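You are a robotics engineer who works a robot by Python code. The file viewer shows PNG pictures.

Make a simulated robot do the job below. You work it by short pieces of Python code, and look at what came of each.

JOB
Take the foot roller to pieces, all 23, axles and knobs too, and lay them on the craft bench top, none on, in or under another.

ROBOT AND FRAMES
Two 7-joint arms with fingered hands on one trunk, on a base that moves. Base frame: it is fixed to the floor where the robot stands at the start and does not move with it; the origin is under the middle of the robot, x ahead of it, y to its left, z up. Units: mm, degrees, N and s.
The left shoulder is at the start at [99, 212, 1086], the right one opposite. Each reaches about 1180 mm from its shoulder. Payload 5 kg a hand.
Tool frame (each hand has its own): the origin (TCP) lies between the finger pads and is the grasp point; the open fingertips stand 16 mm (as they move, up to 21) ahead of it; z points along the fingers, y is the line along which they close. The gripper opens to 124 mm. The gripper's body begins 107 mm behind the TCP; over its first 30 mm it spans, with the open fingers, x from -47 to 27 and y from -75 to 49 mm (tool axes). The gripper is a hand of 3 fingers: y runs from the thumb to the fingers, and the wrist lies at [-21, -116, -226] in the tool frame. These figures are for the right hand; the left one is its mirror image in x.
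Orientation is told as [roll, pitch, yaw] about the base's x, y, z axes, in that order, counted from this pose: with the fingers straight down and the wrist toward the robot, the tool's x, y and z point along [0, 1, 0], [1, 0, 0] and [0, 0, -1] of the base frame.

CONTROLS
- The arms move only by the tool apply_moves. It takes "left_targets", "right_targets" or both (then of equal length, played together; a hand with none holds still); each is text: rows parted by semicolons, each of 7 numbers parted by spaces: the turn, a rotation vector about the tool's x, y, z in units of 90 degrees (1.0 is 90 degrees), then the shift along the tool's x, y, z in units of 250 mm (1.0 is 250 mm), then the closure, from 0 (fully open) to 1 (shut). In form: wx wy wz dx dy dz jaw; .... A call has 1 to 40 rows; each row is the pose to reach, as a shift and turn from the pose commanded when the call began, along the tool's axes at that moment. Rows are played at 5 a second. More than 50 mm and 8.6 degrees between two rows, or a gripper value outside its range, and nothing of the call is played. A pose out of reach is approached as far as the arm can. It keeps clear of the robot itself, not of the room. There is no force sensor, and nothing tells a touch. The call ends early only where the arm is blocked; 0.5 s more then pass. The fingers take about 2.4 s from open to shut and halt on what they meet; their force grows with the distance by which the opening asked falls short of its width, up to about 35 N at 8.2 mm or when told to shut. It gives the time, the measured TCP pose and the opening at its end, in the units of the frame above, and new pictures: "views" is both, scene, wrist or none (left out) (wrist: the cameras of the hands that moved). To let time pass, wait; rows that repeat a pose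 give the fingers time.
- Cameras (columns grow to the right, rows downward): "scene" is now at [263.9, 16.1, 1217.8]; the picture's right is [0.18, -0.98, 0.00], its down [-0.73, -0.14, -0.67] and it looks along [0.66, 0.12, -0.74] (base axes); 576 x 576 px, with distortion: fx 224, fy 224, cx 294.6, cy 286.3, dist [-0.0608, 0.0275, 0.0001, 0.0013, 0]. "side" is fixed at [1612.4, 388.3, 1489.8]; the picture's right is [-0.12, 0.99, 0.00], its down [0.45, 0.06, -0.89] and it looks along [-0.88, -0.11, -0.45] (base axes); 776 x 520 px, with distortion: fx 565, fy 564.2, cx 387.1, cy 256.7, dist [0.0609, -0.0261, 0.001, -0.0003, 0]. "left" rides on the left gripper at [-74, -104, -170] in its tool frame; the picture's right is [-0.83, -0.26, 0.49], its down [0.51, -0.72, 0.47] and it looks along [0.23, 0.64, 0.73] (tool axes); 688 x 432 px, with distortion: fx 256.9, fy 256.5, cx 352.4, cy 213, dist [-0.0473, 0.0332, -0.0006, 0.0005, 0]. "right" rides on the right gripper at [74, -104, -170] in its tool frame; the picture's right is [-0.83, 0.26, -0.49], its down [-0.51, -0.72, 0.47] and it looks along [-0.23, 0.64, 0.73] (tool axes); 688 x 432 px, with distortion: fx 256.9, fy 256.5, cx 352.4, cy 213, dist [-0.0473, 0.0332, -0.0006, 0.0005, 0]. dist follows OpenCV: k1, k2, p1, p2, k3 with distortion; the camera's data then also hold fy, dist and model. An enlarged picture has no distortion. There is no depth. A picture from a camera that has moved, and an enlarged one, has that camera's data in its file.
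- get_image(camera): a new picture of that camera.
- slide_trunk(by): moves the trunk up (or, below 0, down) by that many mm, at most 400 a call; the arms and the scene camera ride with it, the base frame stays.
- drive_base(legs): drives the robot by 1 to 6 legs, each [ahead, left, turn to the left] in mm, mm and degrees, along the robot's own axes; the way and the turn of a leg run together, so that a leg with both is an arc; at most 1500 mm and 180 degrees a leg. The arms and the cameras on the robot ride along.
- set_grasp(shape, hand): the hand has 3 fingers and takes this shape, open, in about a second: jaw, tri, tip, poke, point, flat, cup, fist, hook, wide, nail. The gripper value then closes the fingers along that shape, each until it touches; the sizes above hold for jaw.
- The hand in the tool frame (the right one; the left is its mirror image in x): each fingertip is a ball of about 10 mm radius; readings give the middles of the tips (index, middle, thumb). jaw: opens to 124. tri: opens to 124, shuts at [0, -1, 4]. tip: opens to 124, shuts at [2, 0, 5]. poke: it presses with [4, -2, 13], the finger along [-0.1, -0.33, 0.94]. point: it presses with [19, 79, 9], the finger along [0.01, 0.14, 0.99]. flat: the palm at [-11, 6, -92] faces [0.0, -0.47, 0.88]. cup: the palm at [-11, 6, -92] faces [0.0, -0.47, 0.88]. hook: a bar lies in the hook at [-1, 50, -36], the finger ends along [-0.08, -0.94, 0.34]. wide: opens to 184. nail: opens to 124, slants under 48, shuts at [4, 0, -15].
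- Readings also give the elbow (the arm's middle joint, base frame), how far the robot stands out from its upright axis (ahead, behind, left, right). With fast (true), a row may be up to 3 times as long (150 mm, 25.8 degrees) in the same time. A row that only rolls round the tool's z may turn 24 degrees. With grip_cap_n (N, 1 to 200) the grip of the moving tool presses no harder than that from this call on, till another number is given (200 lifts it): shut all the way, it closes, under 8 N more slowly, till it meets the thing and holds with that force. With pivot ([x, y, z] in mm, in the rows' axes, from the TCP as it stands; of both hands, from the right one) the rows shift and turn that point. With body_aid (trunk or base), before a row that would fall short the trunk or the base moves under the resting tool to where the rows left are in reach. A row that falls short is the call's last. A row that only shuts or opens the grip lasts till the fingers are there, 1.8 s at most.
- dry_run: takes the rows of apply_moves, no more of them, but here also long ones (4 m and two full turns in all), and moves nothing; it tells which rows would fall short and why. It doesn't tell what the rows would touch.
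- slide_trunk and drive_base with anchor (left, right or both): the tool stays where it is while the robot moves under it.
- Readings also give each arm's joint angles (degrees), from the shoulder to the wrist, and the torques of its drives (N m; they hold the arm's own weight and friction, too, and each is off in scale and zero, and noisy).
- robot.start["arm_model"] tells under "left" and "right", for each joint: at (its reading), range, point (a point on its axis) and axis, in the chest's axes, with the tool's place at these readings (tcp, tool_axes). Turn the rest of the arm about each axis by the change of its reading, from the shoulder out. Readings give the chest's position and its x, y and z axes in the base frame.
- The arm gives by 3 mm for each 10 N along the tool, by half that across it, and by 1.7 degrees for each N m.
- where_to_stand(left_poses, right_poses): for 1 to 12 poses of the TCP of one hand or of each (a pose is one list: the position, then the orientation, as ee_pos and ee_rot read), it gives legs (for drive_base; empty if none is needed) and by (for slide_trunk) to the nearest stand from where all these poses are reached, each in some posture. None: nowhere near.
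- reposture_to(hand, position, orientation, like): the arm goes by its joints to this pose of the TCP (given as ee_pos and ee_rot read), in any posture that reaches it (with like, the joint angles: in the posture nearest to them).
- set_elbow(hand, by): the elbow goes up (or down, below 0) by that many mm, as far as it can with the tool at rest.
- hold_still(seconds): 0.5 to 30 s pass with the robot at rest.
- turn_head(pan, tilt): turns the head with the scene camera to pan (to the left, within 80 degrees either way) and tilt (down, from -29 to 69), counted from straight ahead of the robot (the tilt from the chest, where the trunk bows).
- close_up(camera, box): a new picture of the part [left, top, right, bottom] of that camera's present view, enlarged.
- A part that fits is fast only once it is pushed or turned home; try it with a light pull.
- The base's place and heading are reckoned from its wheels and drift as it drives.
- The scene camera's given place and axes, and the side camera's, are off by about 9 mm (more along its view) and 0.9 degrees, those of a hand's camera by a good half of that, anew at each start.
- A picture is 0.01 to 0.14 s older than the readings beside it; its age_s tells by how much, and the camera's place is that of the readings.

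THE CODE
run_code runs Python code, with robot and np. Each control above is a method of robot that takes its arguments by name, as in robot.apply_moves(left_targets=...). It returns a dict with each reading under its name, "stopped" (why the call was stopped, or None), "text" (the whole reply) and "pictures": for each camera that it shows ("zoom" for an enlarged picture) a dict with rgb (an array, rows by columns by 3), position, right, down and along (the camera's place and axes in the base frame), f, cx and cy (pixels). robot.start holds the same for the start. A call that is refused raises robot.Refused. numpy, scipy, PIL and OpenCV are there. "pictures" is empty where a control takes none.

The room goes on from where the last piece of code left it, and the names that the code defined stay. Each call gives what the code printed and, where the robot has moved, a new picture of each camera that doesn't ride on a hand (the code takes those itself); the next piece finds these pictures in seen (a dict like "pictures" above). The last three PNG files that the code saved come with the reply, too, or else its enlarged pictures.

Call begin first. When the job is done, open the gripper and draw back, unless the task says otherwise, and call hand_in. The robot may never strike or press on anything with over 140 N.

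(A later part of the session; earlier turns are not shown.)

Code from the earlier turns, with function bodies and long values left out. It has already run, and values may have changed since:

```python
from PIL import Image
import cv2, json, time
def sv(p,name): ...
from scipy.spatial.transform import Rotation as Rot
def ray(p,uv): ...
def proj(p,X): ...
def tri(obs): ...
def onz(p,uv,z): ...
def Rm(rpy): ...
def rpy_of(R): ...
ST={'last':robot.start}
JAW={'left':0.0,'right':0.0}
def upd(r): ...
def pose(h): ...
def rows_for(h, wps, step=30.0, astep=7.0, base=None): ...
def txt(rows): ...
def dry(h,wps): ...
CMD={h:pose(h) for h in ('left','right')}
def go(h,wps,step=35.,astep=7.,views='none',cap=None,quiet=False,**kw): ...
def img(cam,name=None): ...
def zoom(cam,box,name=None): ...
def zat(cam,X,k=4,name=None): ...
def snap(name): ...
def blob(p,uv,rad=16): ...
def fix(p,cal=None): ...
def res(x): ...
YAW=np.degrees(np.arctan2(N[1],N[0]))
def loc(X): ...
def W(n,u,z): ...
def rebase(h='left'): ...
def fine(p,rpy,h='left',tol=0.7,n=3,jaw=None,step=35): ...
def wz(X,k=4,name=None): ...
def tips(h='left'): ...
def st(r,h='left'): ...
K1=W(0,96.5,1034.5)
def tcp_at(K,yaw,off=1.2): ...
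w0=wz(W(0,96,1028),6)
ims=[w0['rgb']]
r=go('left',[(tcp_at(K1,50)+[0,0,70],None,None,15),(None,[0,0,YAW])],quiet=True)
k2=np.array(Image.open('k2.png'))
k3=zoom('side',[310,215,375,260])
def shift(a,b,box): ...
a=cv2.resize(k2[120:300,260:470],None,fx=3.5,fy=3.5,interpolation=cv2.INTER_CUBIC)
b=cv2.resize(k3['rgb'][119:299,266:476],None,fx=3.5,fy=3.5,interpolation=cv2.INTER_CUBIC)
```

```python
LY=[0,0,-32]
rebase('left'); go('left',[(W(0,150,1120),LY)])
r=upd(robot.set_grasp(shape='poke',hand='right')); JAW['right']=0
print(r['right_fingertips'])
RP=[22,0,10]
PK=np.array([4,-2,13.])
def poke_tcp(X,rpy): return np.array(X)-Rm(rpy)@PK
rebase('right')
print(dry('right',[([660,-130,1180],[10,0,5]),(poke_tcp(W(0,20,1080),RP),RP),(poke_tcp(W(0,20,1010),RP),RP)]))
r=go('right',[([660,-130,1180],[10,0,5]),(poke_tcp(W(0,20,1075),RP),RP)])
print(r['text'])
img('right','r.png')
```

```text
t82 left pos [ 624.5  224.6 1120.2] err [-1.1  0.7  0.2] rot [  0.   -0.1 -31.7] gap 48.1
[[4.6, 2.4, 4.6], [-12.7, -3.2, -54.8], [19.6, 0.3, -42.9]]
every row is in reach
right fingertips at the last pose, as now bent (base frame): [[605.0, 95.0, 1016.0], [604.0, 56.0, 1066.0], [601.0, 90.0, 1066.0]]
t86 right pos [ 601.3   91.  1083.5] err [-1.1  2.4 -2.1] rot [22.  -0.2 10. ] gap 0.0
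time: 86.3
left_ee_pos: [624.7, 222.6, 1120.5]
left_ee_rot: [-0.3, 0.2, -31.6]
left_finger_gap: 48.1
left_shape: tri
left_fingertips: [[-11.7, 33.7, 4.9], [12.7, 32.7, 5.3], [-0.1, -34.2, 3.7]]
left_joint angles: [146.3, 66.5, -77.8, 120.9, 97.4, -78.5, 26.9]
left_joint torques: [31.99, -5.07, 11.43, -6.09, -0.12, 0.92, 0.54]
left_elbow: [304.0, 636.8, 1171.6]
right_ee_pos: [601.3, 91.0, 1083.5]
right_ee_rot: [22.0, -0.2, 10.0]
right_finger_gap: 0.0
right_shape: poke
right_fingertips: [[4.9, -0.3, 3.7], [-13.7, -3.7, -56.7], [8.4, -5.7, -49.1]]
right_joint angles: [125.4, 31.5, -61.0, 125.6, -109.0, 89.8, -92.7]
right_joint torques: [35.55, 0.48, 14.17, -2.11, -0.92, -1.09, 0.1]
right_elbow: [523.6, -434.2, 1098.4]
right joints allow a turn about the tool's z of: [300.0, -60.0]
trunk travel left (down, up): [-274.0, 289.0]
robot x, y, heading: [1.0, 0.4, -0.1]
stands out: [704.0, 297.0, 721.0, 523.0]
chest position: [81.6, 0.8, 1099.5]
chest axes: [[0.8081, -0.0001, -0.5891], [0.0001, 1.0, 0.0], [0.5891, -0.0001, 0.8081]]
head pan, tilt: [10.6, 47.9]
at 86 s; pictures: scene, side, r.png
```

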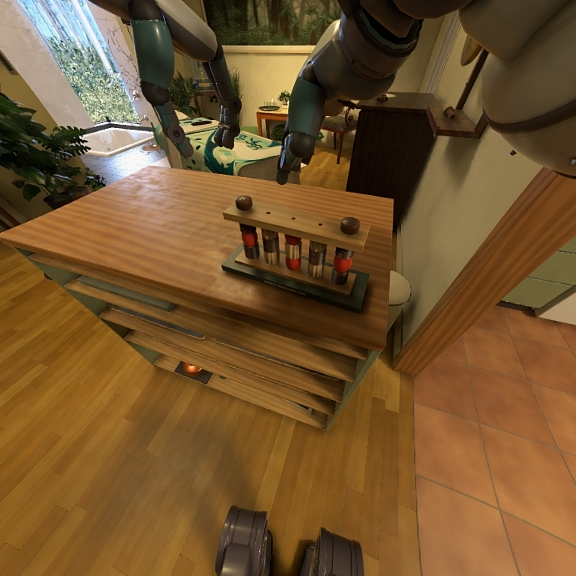

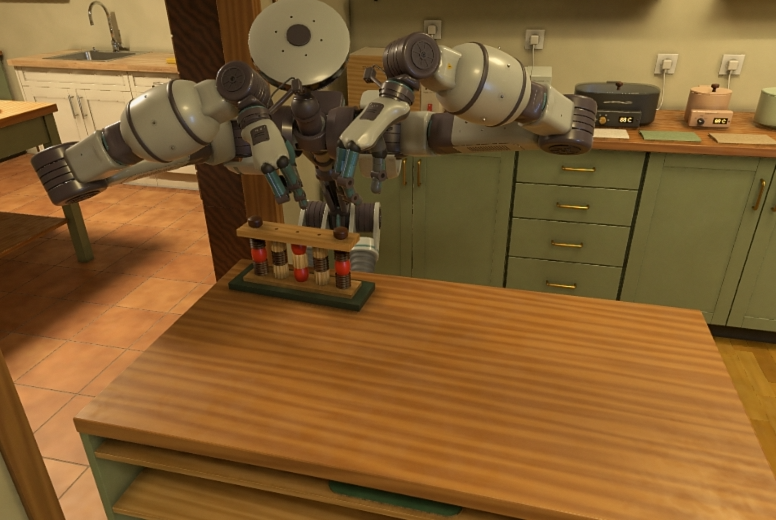

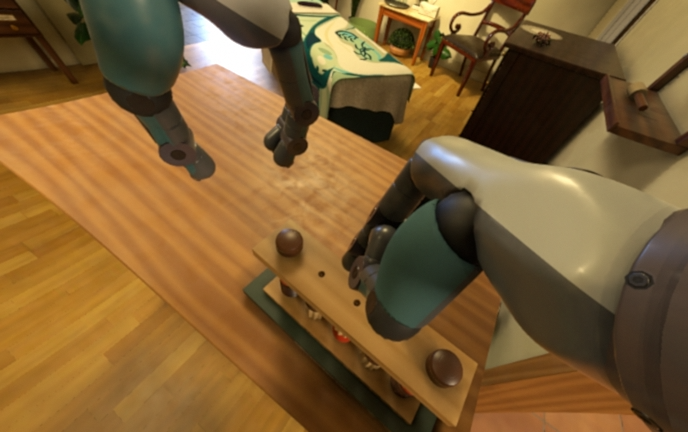

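```python
rebase('right')
r=go('right',[(poke_tcp(W(0,24,1030),RP),RP),(None,None)],step=15,quiet=True); st(r,'right')
for z in (1024,1021,1018,1016):
    r=go('right',[(poke_tcp(W(0,24,z),RP),RP),(None,None)],step=3,quiet=True); st(r,'right')
print(tips('right'))
K1=W(0,97,1034.5)
rebase('left')
print(dry('left',[(tcp_at(K1,-32)+[0,0,40],LY),(tcp_at(K1,-32),LY)]))
r=go('left',[(tcp_at(K1,-32)+[0,0,35],LY),(None,None)],step=15,quiet=True); st(r)
zoom('side',[220,120,420,260],'a.png')
img('left','l.png')
```

```text
loc [   6.2   15.6 1041.5] err [ 1.2 -1.2  0.9] rot [22.   0.3 10. ] gap 0.0 tq [35.  -0.3 13.9 -1.6 -0.9 -1.1  0.1]
  loc [   7.4   13.8 1034.5] err [ 2.4 -3.  -0.1] rot [22.   0.3  9.9] gap 0.0 tq [35.   0.4 14.4 -0.8 -0.7 -1.1  0.1]
  loc [   6.   14. 1033.] err [ 0.9 -2.8  1.4] rot [22.   0.3  9.9] gap 0.0 tq [35.1  1.  13.6 -0.6 -0.9 -1.1  0. ]
  loc [   6.1   13.9 1030.1] err [ 1.  -2.9  1.5] rot [22.   0.2  9.9] gap 0.0 tq [34.   0.9 12.9 -0.8 -0.4 -0.7 -0.1]
  loc [   5.9   13.7 1030.3] err [ 0.9 -3.1  3.7] rot [22.   0.1  9.9] gap 0.0 tq [31.9  1.2 11.  -0.5 -0.1 -0.3 -0.2]
[[   5.    18.4 1028.2]
 [  15.1  -19.2 1077.7]
 [   5.7    1.9 1078.5]]
every row is in reach
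left fingertips at the last pose, as now bent (base frame): [[637.0, 146.0, 1027.0], [650.0, 166.0, 1027.0], [586.0, 191.0, 1029.0]]
  loc [   0.7   99.2 1066.4] err [ 1.8  1.8 -3.1] rot [  0.1  -0.2 -32. ] gap 48.1 tq [33.7 -3.4 11.5 -6.  -0.4  0.8  0.6]
at 92 s; pictures: scene, side, a.png, l.png
```

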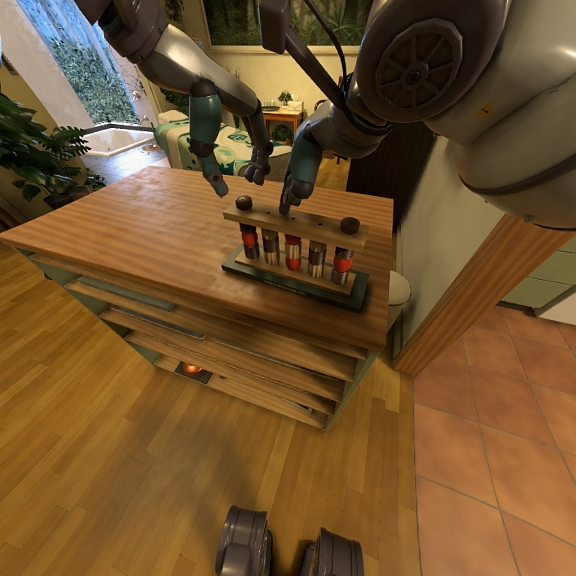

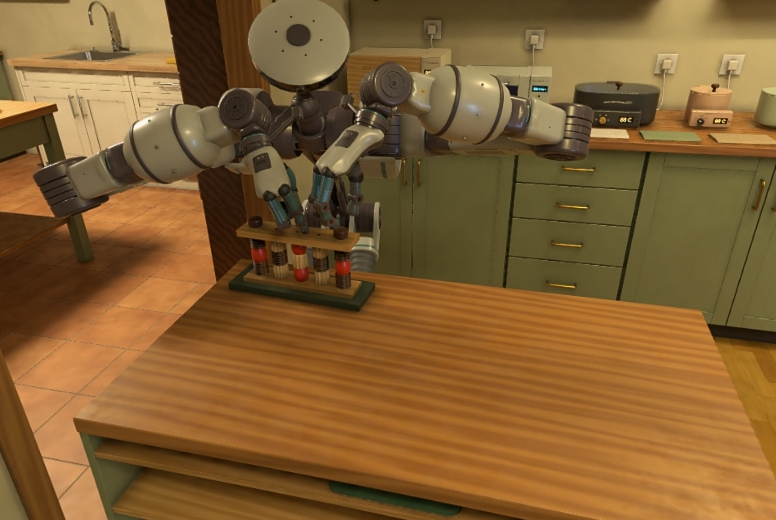

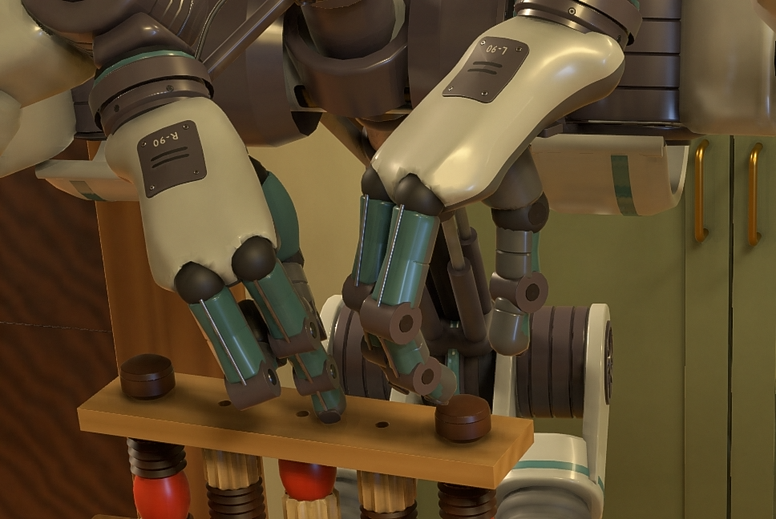

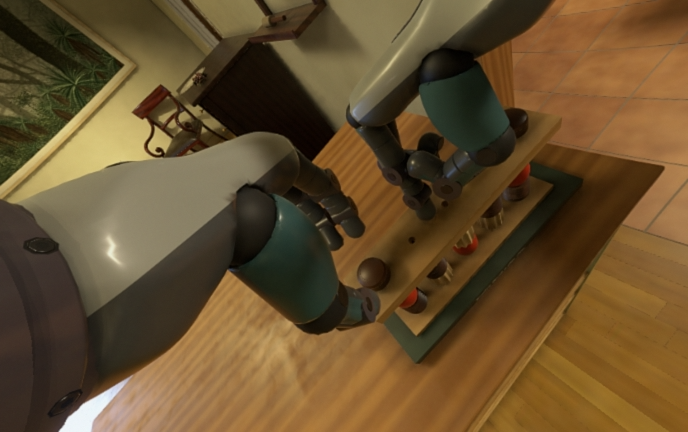

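```python
def fine(p,rpy,h='left',tol=0.6,n=5,jaw=None,step=35,gain=0.65,quiet=False,ztol=None):
    p=np.array(p,float); Rt=Rm(rpy) if np.ndim(rpy)==1 else rpy
    if np.linalg.norm(CMD[h][0]-p)>1e-6 or np.abs(CMD[h][1]-Rt).max()>1e-6 or jaw is not None:
        r=go(h,[(p,Rt,jaw),(None,None,None)],quiet=True,step=step)
    i=0
    for i in range(n+1):
        q,R=pose(h); rv=Rot.from_matrix(Rt.T@R).as_rotvec(); ea=np.degrees(np.linalg.norm(rv))
        if (np.abs(q-p).max()<tol and ea<0.5) or i==n: break
        CMD[h]=(p+(q-p)*gain, Rt@Rot.from_rotvec(rv*gain).as_matrix())
        r=go(h,[(p,Rt,None),(None,None,None)],quiet=True)
    if not quiet: print('fine t%.0f'%ST['last']['time'],h,'loc',loc(q),'err',q-p,'ang %.1f'%ea,'n',i,'gap',ST['last'][h+'_finger_gap'])
    return ST['last']
t0=time.time()
fine(tcp_at(K1,-32)+[0,0,6],LY,step=10)
r=fine(tcp_at(K1,-32)+[0,0,-0.3],LY,step=3,n=2)
r=go('left',[(None,None,1.0),(None,None,1.0),(None,None,1.0)],cap=200,quiet=True); st(r); print(tips())
r=go('right',[(poke_tcp(W(0,24,1011),RP),RP),(None,None)],step=2,quiet=True); st(r,'right')
P0=CMD['left'][0].copy()
ims=[zoom('side',[300,205,380,260])['rgb']]
for dz in (2,4,6,8):
    r=go('left',[(P0+[0,0,dz],None,None,1),(None,None,None)],quiet=True); st(r)
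ims.append(zoom('side',[300,205,380,260])['rgb'])
Image.fromarray(np.vstack(ims)).save('a.png'); print(tips()); st(r,'right')
zoom('side',[220,200,390,320],'b.png'); wz(W(0,96,1028),5,'c.png')
print(time.time()-t0)
```

```text
fine t97 left loc [  -1.7   96.  1039.8] err [-0.9 -1.3 -0.7] ang 0.1 n 5 gap 48.1
fine t98 left loc [  -1.5   97.5 1034.2] err [-0.4  0.2  0. ] ang 0.0 n 1 gap 48.1
  loc [  -2.1   97.7 1034.4] err [-0.9  0.3  0.2] rot [  0.    0.1 -32. ] gap 20.4 tq [33.1 -3.3 11.9 -5.6 -0.9  1.1  0.5]
[[  14.2   79.  1030.1]
 [  21.4  102.5 1030.5]
 [ -18.9  104.2 1031.5]]
  loc [   6.5   13.6 1031. ] err [ 1.4 -3.2  9.4] rot [22.2  0.   9.9] gap 0.0 tq [26.6  1.5  5.7 -0.5  0.7  1.  -0.5]
  loc [  -2.    96.6 1035.7] err [-0.9 -0.8 -0.5] rot [  0.    0.1 -32. ] gap 20.0 tq [37.3 -3.4 13.7 -8.8 -1.7  1.1  0.5]
  loc [  -2.5   96.9 1035.4] err [-1.4 -0.5 -2.8] rot [  0.    0.2 -31.9] gap 20.0 tq [39.5 -3.3 14.8 -8.8 -1.6  1.5  0.6]
  loc [  -2.2   97.  1035.9] err [-1.1 -0.4 -4.3] rot [  0.    0.2 -31.9] gap 19.8 tq [42.7 -3.  16.1 -9.5 -1.7  1.6  0.6]
  loc [  -0.5   97.9 1047.7] err [0.7 0.5 5.5] rot [  0.1  -0.3 -31.8] gap 14.5 tq [31.4 -4.4 10.2 -3.9  0.2  0.7  0.5]
[[   9.9   81.7 1043.4]
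 [  21.8  103.4 1043.8]
 [  -8.3  102.6 1046.5]]
  loc [   4.9   13.5 1031.4] err [-0.2 -3.3  9.8] rot [22.3 -0.2 10.1] gap 0.0 tq [27.   2.4  5.2 -0.5  0.8  1.2 -0.4]
68.23736572265625
at 105 s; pictures: scene, side, a.png, b.png, c.png
```

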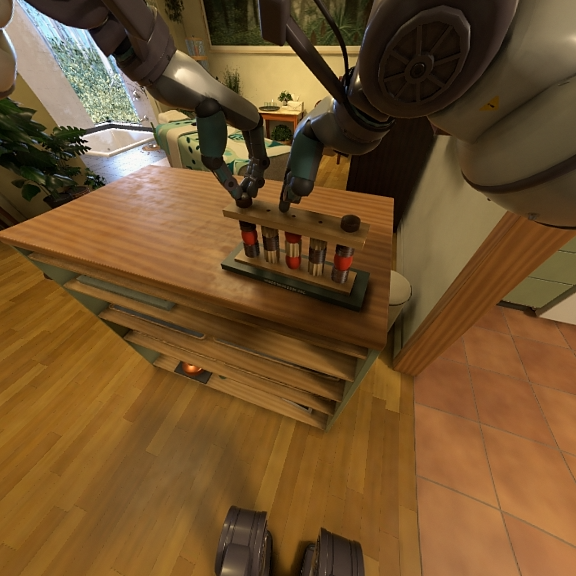

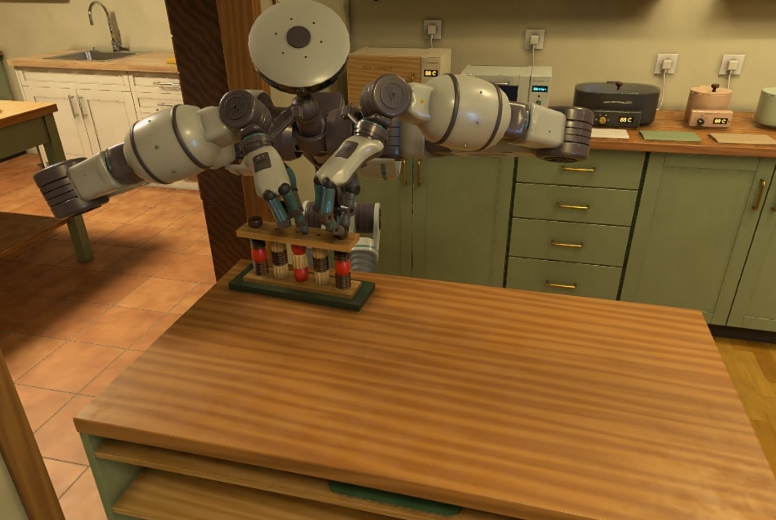

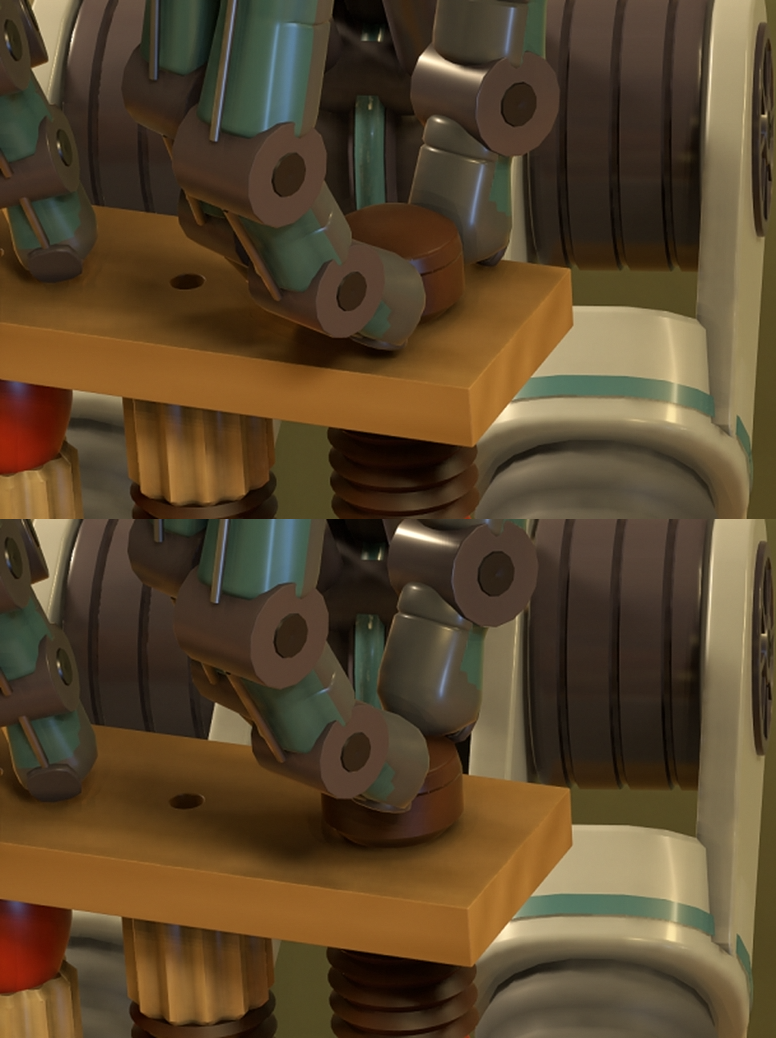

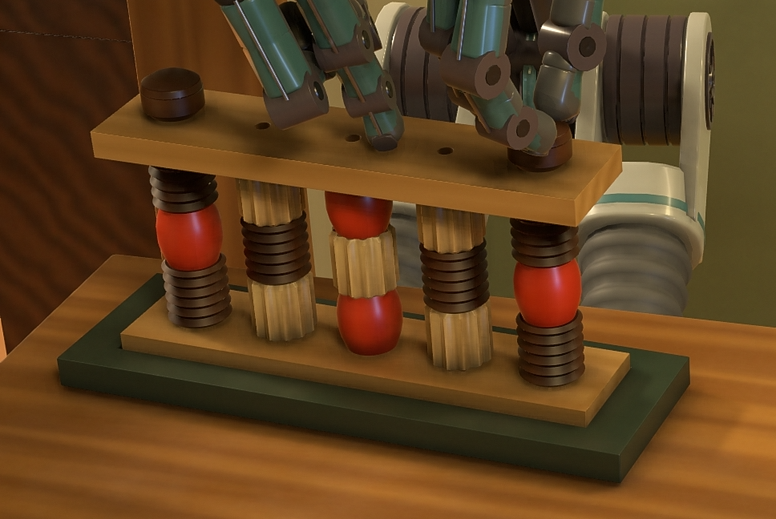

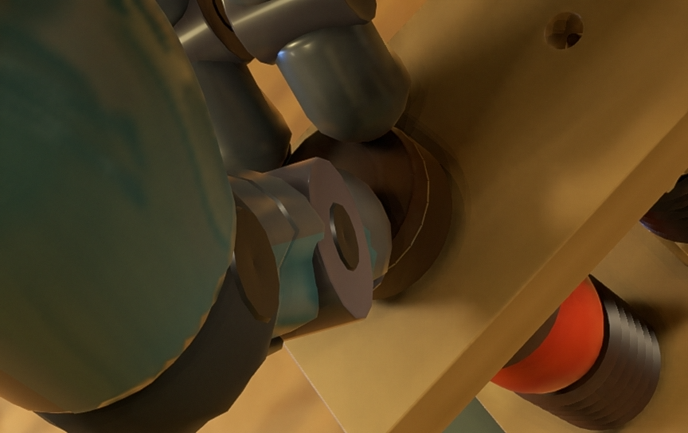

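```python
r=go('left',[(P0+[0,0,14],None,None,3),(None,None,0.6),(None,None,0.6)],quiet=True); st(r)
r=go('right',[(poke_tcp(W(0,24,1030),RP),RP,None,5),(poke_tcp(W(0,-60,1120),RP),RP),([620,-130,1160],[15,0,5])],quiet=True); st(r,'right')
rebase('left')
go('left',[(W(0,97,1110),LY)])
kA=zoom('side',[310,215,375,260])
for n,b in [('hole',(80,210,140,245)),('corner',(430,335,490,400)),('knob seam',(265,190,460,240)),('knob bottom',(265,250,460,295)),('knob top',(275,128,320,175))]:
    print(n,shift(k2,kA['rgb'],b).tolist())
def big(im,dx=0,dy=0):
    a=cv2.resize(im[120+dy:300+dy,260+dx:470+dx],None,fx=3,fy=3,interpolation=cv2.INTER_CUBIC)
    return (a.astype(float)*1.6).clip(0,255).astype(np.uint8)
Image.fromarray(np.hstack([big(k3['rgb'],6,-1),big(kA['rgb'],6,-1)])).save('a.png')
```

```text
loc [  -1.7   97.5 1049.3] err [-0.6  0.1  1.1] rot [  0.    0.  -31.9] gap 47.2 tq [33.4 -4.  11.4 -5.9 -0.5  0.7  0.6]
  loc [  70.2 -198.4 1160.8] err [ 3.1 -0.8  0.8] rot [15.1  0.1  5.1] gap 0.0 tq [31.1 -0.5 11.8 -2.9 -0.7 -1.2  0.1]
t112 left pos [ 613.2  169.4 1110.1] err [-1.6 -2.7  0.1] rot [  0.    0.  -31.9] gap 47.3
hole [4.03, 0.58, 0.97]
corner [3.31, 0.94, 0.92]
knob seam [4.03, -0.69, 0.66]
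knob bottom [4.47, -0.59, 0.94]
knob top [4.44, -0.79, 0.85]
at 112 s; pictures: scene, side, a.png
```

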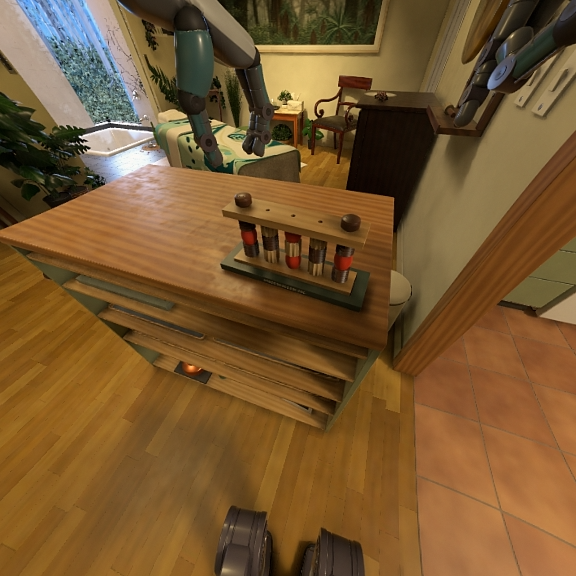

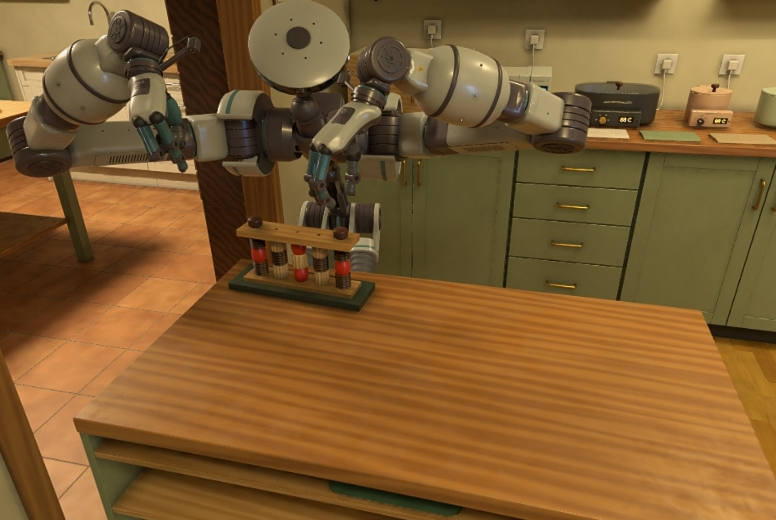

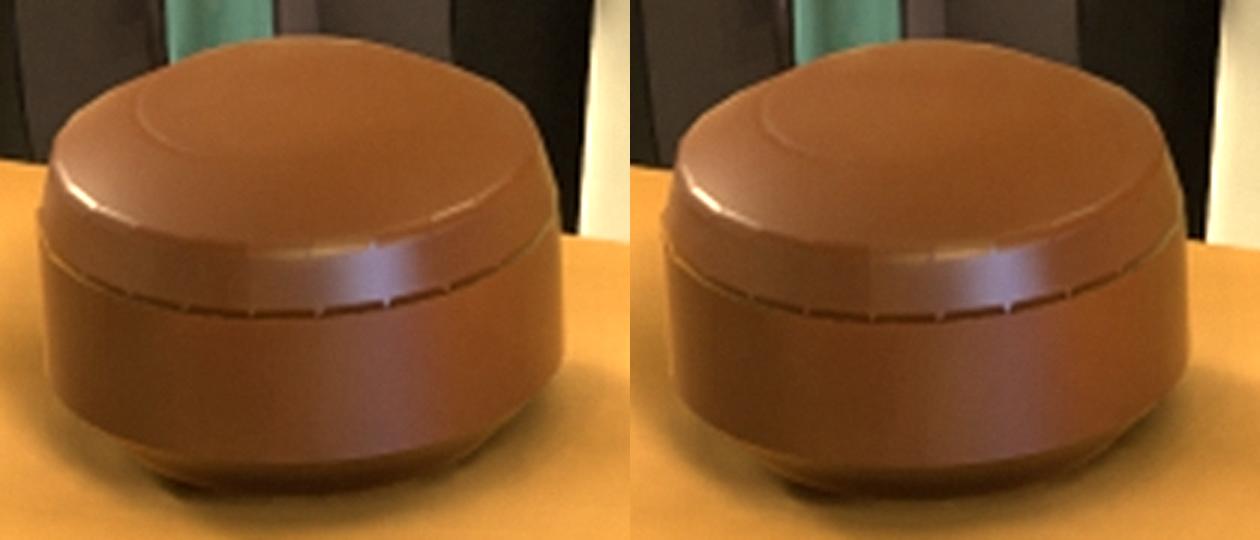

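```python
def stroke(K,y0,y1,rise=0.0,cap=25,check=True):
    # open fingers around knob at yaw y0, close, turn to y1, open
    go('left',[(tcp_at(K,y0)+[0,0,4],[0,0,y0],0.6),(None,None)],step=15,astep=8,quiet=True)
    fine(tcp_at(K,y0),[0,0,y0],step=3,n=2,tol=0.9)
    r=go('left',[(None,None,1.0),(None,None,1.0)],cap=cap,quiet=True); g0=r['left_finger_gap']
    n=int(abs(y1-y0)/6)
    r=go('left',[(tcp_at(K,y)+[0,0,rise*i/n],[0,0,y]) for i,y in enumerate(np.linspace(y0,y1,n+1))][1:]+[(None,None)],astep=8,quiet=True); st(r); print('gap0',g0)
    r=go('left',[(None,None,0.6),(None,None,0.6)],quiet=True)
K1=W(-0.3,97,1033.8)
stroke(K1,-55,45); stroke(K1,-55,45)
go('left',[(tcp_at(K1,45)+[0,0,75],None,None,15),(None,LY)],quiet=True)
kB=zoom('side',[310,215,375,260],'b.png')
for n,b in [('hole',(80,210,140,245)),('corner',(430,335,490,400)),('knob seam',(265,190,460,240)),('knob bottom',(265,250,460,295)),('knob top',(275,128,320,175))]:
    print(n,shift(k2,kB['rgb'],b).tolist())
Image.fromarray(np.hstack([big(kA['rgb'],6,-1),big(kB['rgb'],6,-1)])).save('a.png')
```

```text
fine t116 left loc [  -1.7   97.5 1034.2] err [-0.6 -0.2  0.4] ang 0.3 n 2 gap 47.3
  loc [  -1.2   95.1 1033.9] err [-0.2 -0.9  0.1] rot [-0.3 -0.1 45.3] gap 17.4 tq [38.8 -1.8 10.  -7.4 -1.7 -1.6  0.5]
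gap0 20.0
fine t128 left loc [  -1.    97.5 1033.5] err [ 0.1 -0.3 -0.3] ang 0.2 n 1 gap 50.5
  loc [  -0.6   95.4 1034.4] err [ 0.4 -0.6  0.6] rot [-0.1  0.1 45.2] gap 21.5 tq [40.8 -2.  10.9 -8.  -1.7 -1.5  0.4]
gap0 23.7
hole [3.81, 0.43, 0.97]
corner [3.01, 0.66, 0.93]
knob seam [5.97, -4.87, 0.58]
knob bottom [6.63, -3.57, 0.81]
knob top [6.01, -4.97, 0.87]
at 139 s; pictures: scene, side, b.png, a.png
```

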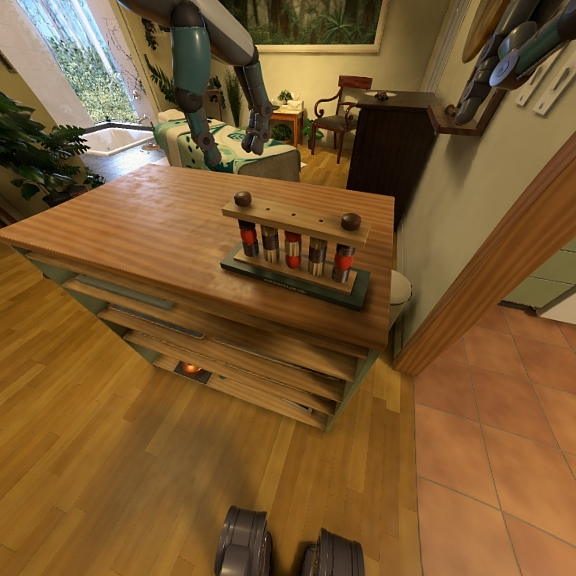

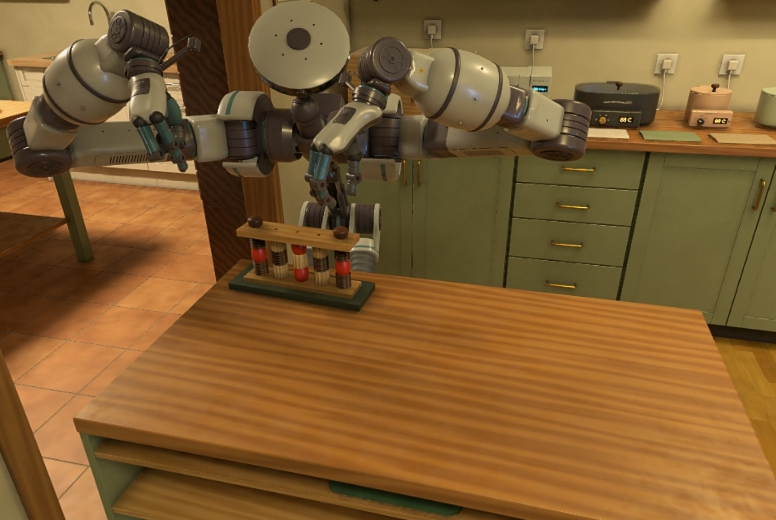

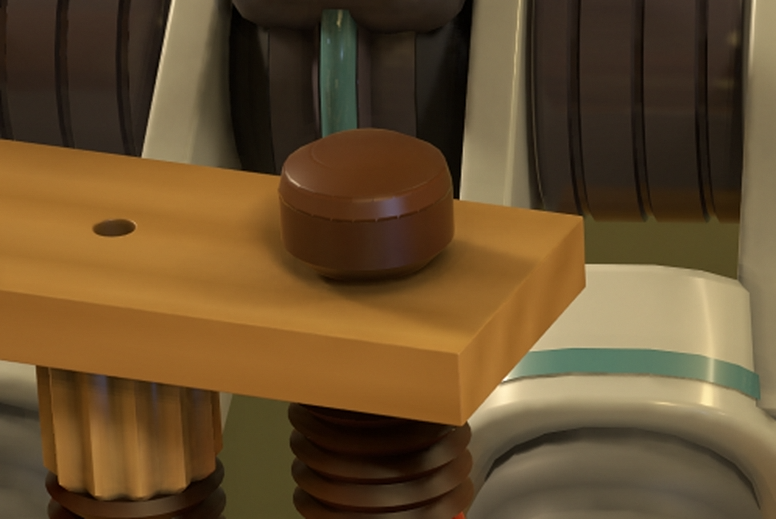

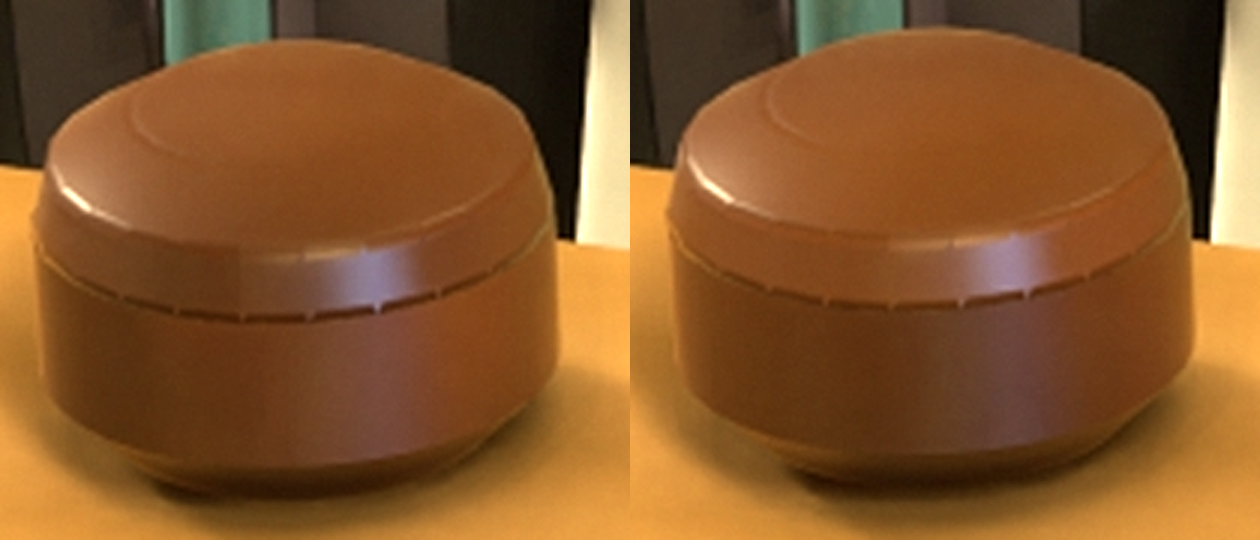

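```python
print(dry('left',[(tcp_at(K1,y)+[0,0,70],[0,0,y]) for y in (-50,-80,-100,-120,-135)]+[(tcp_at(K1,y),[0,0,y]) for y in (-135,-100,-60,-20,20,50)]))
rebase('right')
print(dry('right',[([560,-260,1170],[0,0,10])]))
go('right',[([560,-260,1170],[0,0,10])])
rebase('left')
r=go('left',[(tcp_at(K1,-80)+[0,0,60],[0,0,-80]),(tcp_at(K1,-125)+[0,0,60],[0,0,-125])],astep=8); print(r['text'])
```

```text
every row is in reach
left fingertips at the last pose, as now bent (base frame): [[644.0, 188.0, 1028.0], [625.0, 204.0, 1028.0], [590.0, 143.0, 1030.0]]
every row is in reach
right fingertips at the last pose, as now bent (base frame): [[558.0, -254.0, 1167.0], [556.0, -273.0, 1228.0], [553.0, -252.0, 1221.0]]
t141 right pos [ 559.3 -260.6 1171.5] err [-0.7 -0.6  1.5] rot [0.1 0.2 9.9] gap 0.0
t144 left pos [ 614.2  173.9 1094.1] err [-1.   0.8  0.3] rot [  -0.2    0.1 -125. ] gap 49.4
time: 144.0
left_ee_pos: [614.2, 173.9, 1094.1]
left_ee_rot: [-0.2, 0.1, -125.0]
left_finger_gap: 49.4
left_shape: tri
left_fingertips: [[-12.6, 34.3, 4.7], [11.7, 33.8, 4.5], [-0.4, -35.6, 3.5]]
left_joint angles: [127.3, 49.0, -64.5, 100.7, 132.1, -100.4, -59.9]
left_joint torques: [46.24, -0.28, 11.54, 0.0, 1.8, 0.45, 0.56]
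left_elbow: [436.5, 551.5, 1123.2]
right_ee_pos: [559.1, -260.6, 1172.2]
right_ee_rot: [0.1, 0.2, 9.7]
right_finger_gap: 0.0
right_shape: poke
right_fingertips: [[5.1, 0.9, 3.7], [-13.7, -3.7, -56.7], [7.3, -4.1, -50.6]]
right_joint angles: [127.8, 64.3, -45.2, 127.5, -90.1, 104.1, -129.9]
right_joint torques: [24.08, -0.29, 10.56, -4.99, -0.6, -1.1, 0.06]
right_elbow: [327.2, -633.7, 1128.8]
left joints allow a turn about the tool's z of: [80.0, -200.0]
trunk travel left (down, up): [-270.0, 294.0]
robot x, y, heading: [1.0, 0.4, -0.1]
stands out: [762.0, 296.0, 644.0, 724.0]
chest position: [79.5, -0.9, 1108.2]
chest axes: [[0.8128, 0.0, -0.5826], [-0.0001, 1.0, -0.0001], [0.5826, 0.0001, 0.8128]]
head pan, tilt: [10.6, 47.9]
at 144 s; pictures: scene, side
```

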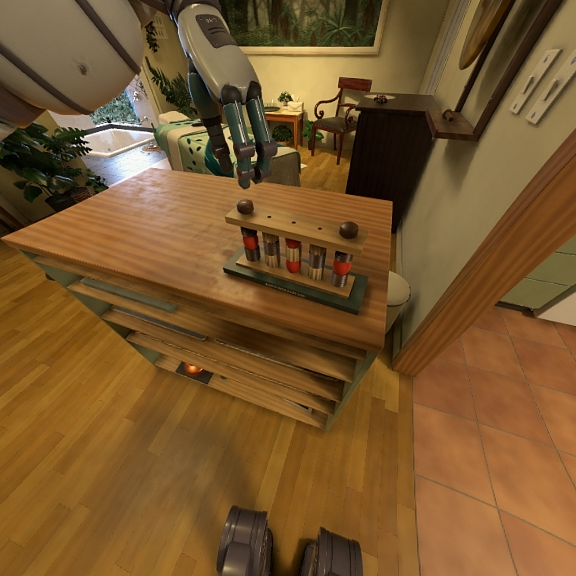

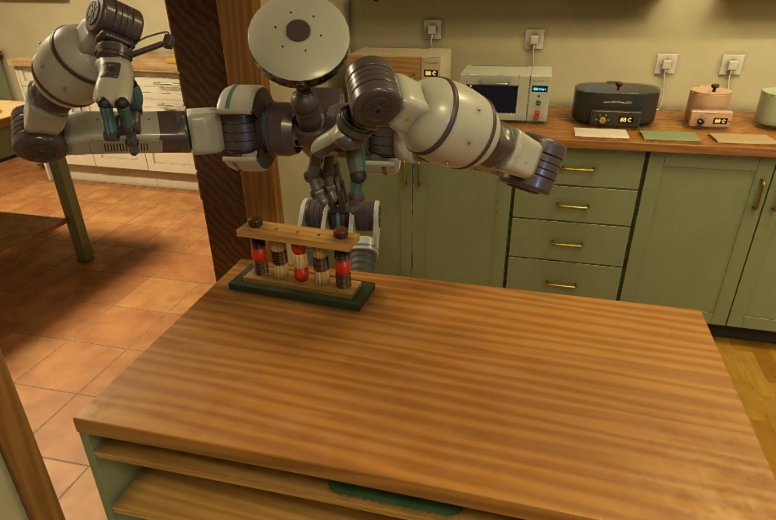

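```python
PITCH=1.3
def stroke(K,y0,y1,cap=20,astp=6):
    go('left',[(tcp_at(K,y0)+[0,0,5],[0,0,y0],0.57),(None,None)],step=15,astep=8,quiet=True)
    fine(tcp_at(K,y0),[0,0,y0],step=3,n=3,tol=0.9,quiet=True)
    r=go('left',[(None,None,1.0),(None,None,1.0)],cap=cap,quiet=True); g0=r['left_finger_gap']
    n=int(abs(y1-y0)/astp); rise=PITCH*(y1-y0)/360
    r=go('left',[(tcp_at(K,y)+[0,0,rise*i/n],[0,0,y]) for i,y in enumerate(np.linspace(y0,y1,n+1))][1:]+[(None,None)],astep=8,quiet=True); st(r); print('  gap0',g0)
    return K+[0,0,rise]
def lifttest(box,tb,dz=4.):
    P=CMD['left'][0].copy(); z0=pose('left')[0][2]
    a=zoom('side',box)['rgb']
    r=go('left',[(P+[0,0,dz],None,None,1.5),(None,None)],quiet=True); st(r)
    b=zoom('side',box)['rgb']
    s=shift(a,b,tb); print('  lift: tcp rose %.1f, rail shift px'%(pose('left')[0][2]-z0),s.tolist())
    return P,s,a,b
t0=time.time()
K1=W(-0.3,97.2,1034.3)
K1=stroke(K1,-125,45)
P,s_,a,b=lifttest([310,215,375,260],(20,200,150,380))
Image.fromarray(np.vstack([a,b])).save('a.png')
print(time.time()-t0)
```

```text
loc [  -1.7   96.6 1035.5] err [-0.8  0.4  0.6] rot [ 0.1 -0.2 45.1] gap 19.8 tq [38.  -3.  10.9 -5.9 -1.  -0.7  0.5]
  gap0 21.9
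  loc [  -0.8   95.4 1035.8] err [ 0.2 -0.7 -3.1] rot [ 0.3 -0.1 45.1] gap 21.0 tq [43.3 -3.  12.6 -7.6 -2.3 -0.9  0.6]
  lift: tcp rose 0.3, rail shift px [-2.01, -4.22, 0.98]
40.614710569381714
at 156 s; pictures: scene, side, a.png
```

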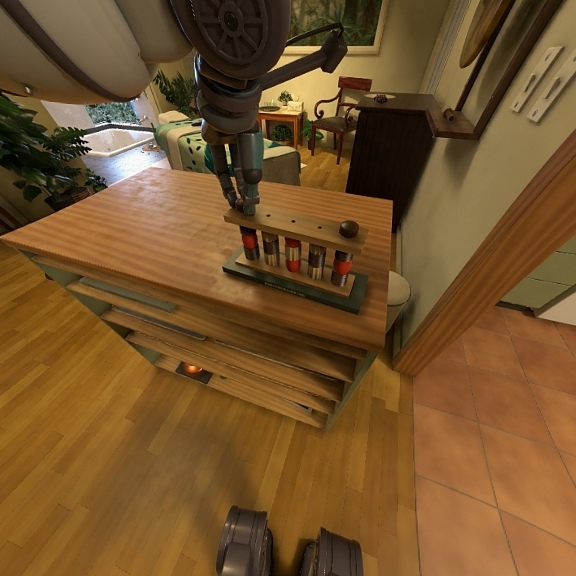

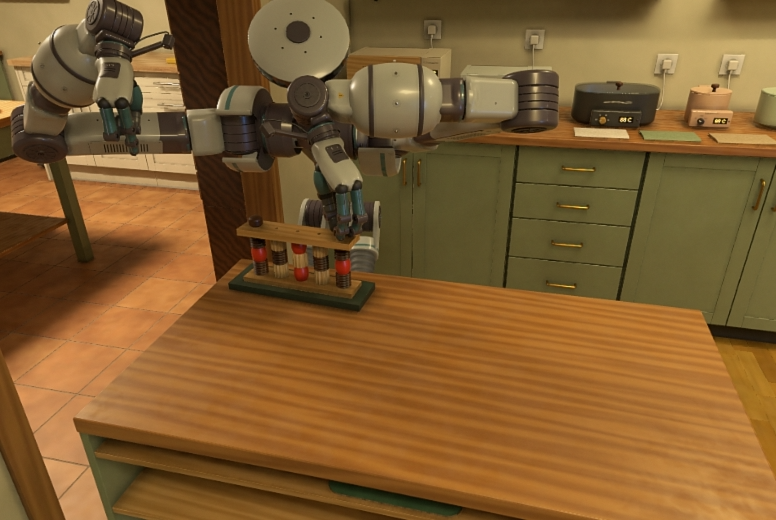

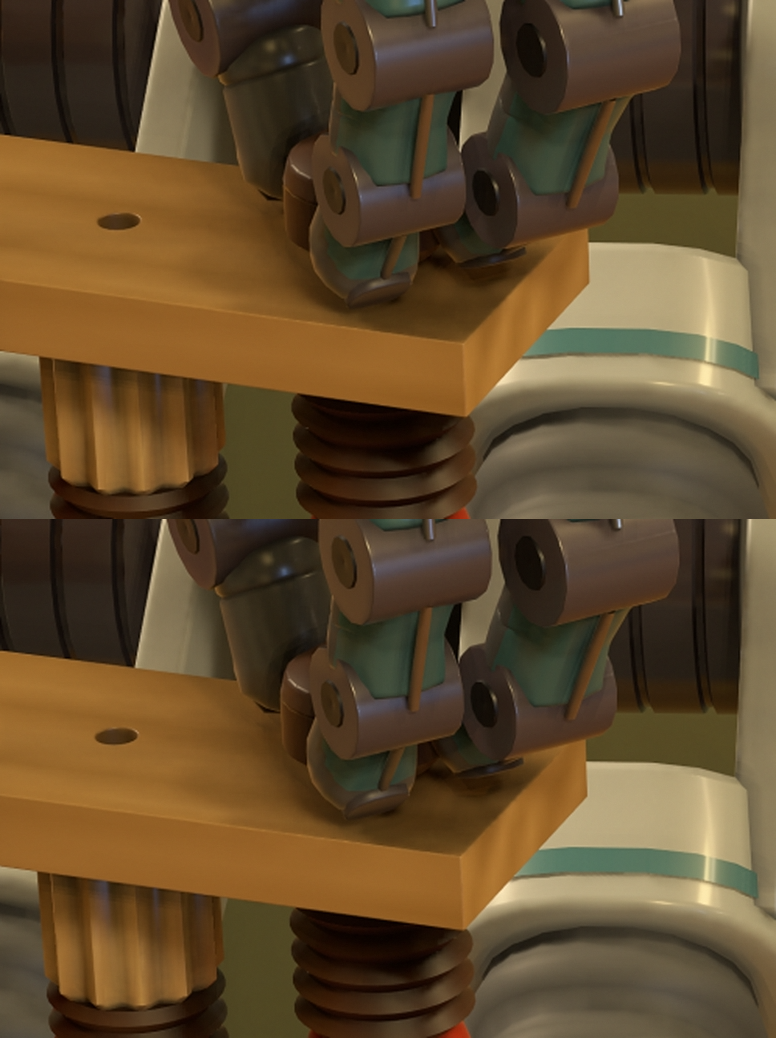

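```python
def unscrew(K,P,n,box,tb,y0=-125,y1=45):
    for i in range(n):
        if P is not None:
            go('left',[(P,None,None,1.5),(None,None)],quiet=True)
            go('left',[(None,None,0.57),(None,None,0.57)],quiet=True)
        K=stroke(K,y0,y1)
        z0=pose('left')[0][2]
        P,s_,a,b=lifttest(box,tb)
        if pose('left')[0][2]-z0>2.2 and abs(s_[1])<1.5:
            print('FREE?'); break
    Image.fromarray(np.vstack([a,b])).save('a.png')
    return K,P
K1,P=unscrew(K1,P,4,[310,215,375,260],(20,200,150,380))
zoom('side',[220,200,390,320],'b.png'); wz(K1-[0,0,8],5,'c.png'); print(loc(K1))
```

```text
loc [   0.8   94.5 1035. ] err [ 1.7 -1.7 -0.5] rot [-0.2 -0.1 45.3] gap 19.9 tq [38.7 -1.6 10.4 -7.5 -1.4 -1.4  0.4]
  gap0 21.1
  loc [  -1.4   95.  1035.8] err [-0.4 -1.2 -3.7] rot [ 0.   0.  45.2] gap 19.6 tq [43.5 -2.3 12.5 -8.4 -2.9 -1.4  0.6]
  lift: tcp rose 0.8, rail shift px [3.27, -5.02, 0.95]
  loc [   0.1   94.4 1035. ] err [ 1.  -1.8 -1.1] rot [ 0.2  0.  45.3] gap 21.5 tq [39.7 -1.9 10.1 -7.7 -1.5 -1.4  0.5]
  gap0 22.0
  loc [  -1.2   95.4 1036.1] err [-0.2 -0.8 -4. ] rot [ 0.   0.1 45.4] gap 21.2 tq [43.4 -2.3 12.6 -9.3 -2.6 -1.5  0.5]
  lift: tcp rose 1.1, rail shift px [1.41, -1.71, 0.97]
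  loc [   0.5   94.4 1037.6] err [ 1.4 -1.8  0.8] rot [-0.2 -0.2 44.9] gap 20.8 tq [38.3 -2.1  9.6 -7.2 -1.1 -1.7  0.3]
  gap0 23.3
  loc [  -0.6   94.1 1038.5] err [ 0.4 -2.1 -2.3] rot [ 0.   0.  44.9] gap 21.0 tq [42.5 -1.6 11.6 -8.4 -2.3 -1.6  0.6]
  lift: tcp rose 0.9, rail shift px [2.21, -4.57, 0.94]
  loc [   0.3   94.9 1039.3] err [ 1.2 -1.2  1.9] rot [-0.4 -0.1 44.8] gap 18.4 tq [39.  -2.3 10.1 -7.3 -1.4 -1.2  0.5]
  gap0 18.9
  loc [  -0.8   94.1 1038.8] err [ 0.2 -2.1 -2.6] rot [ 0.2  0.  44.8] gap 19.0 tq [42.8 -1.8 12.  -8.5 -2.6 -1.4  0.6]
  lift: tcp rose -0.5, rail shift px [0.54, -0.77, 0.98]
[  -0.3   97.2 1037.4]
at 229 s; pictures: scene, side, a.png, b.png, c.png
```

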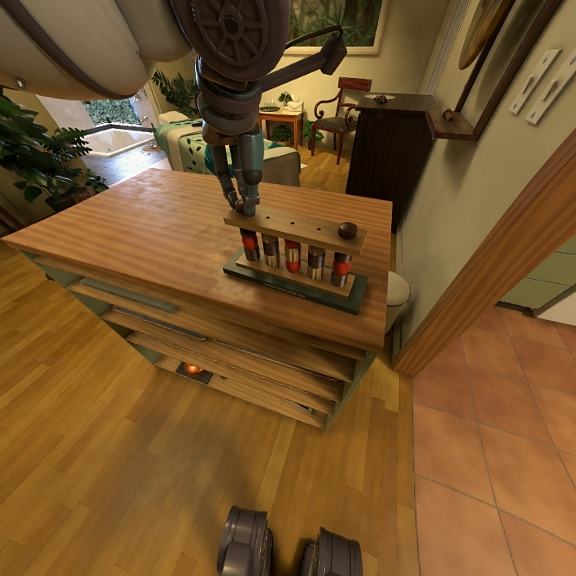

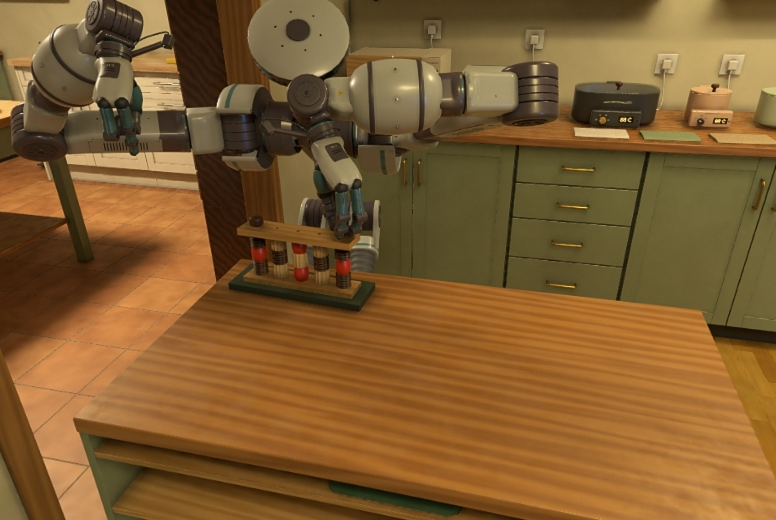

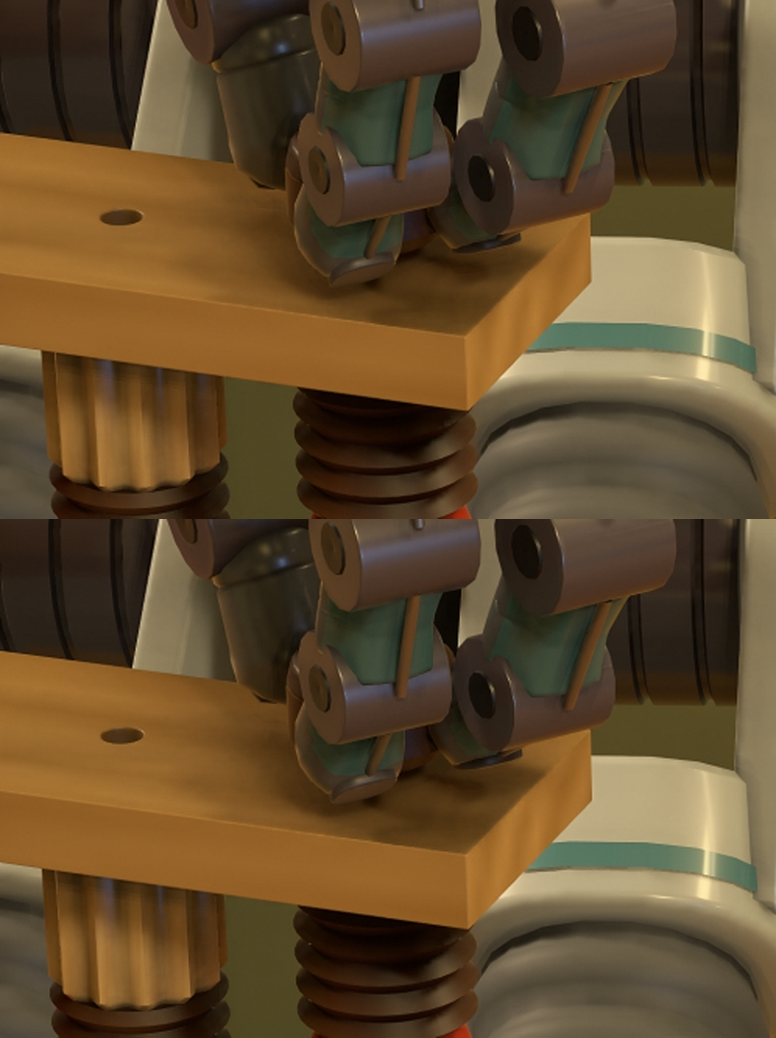

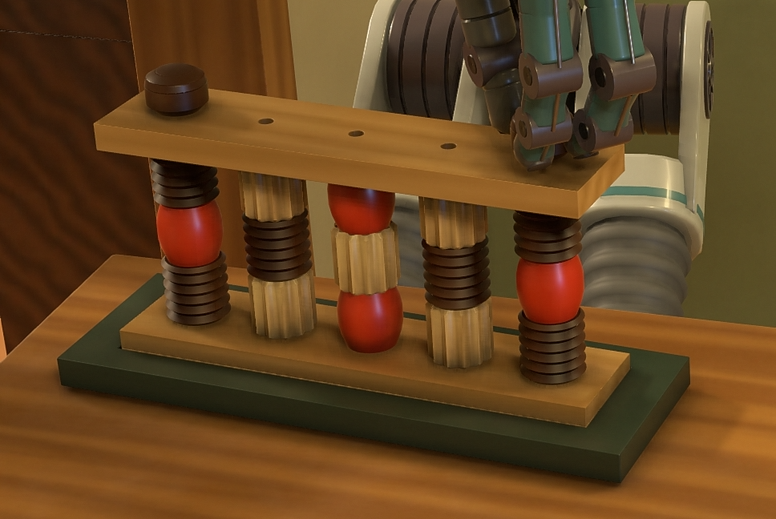

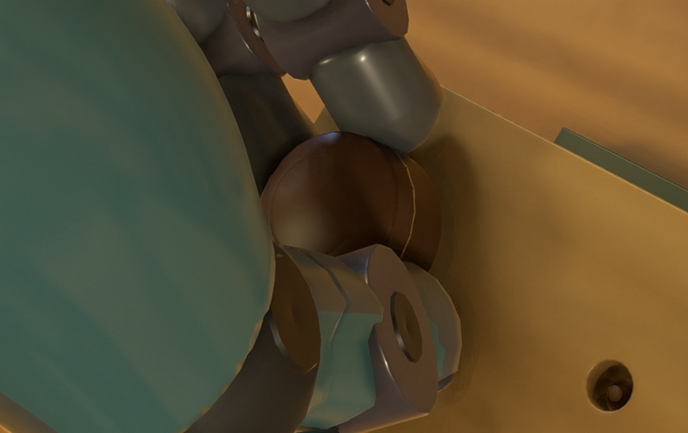

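```python
a=zoom('side',[335,275,380,310])['rgb']; a2=zoom('side',[225,260,270,295])['rgb']
go('left',[(P-[0,0,1.0],None,None,1.5),(None,None)],quiet=True)
go('left',[(None,None,0.57),(None,None,0.57)],quiet=True)
b=zoom('side',[335,275,380,310])['rgb']; b2=zoom('side',[225,260,270,295])['rgb']
Image.fromarray(np.vstack([np.hstack([a2,a]),np.hstack([b2,b])])).save('a.png')
go('left',[(tcp_at(K1,45)+[0,0,70],None,None,15),(None,LY)],quiet=True)
kB=zoom('side',[310,215,375,260],'b.png')
for n,bx in [('hole',(80,210,140,245)),('corner',(430,335,490,400)),('knob top',(275,128,320,175))]:
    print(n,shift(k2,kB['rgb'],bx).tolist())
zat('scene',W(0,96,1025),10,'c.png')
```

```text
hole [1.62, 3.75, 0.98]
corner [2.17, 4.69, 0.78]
knob top [1.92, -14.01, 0.87]
at 235 s; pictures: scene, side, a.png, b.png, c.png
```

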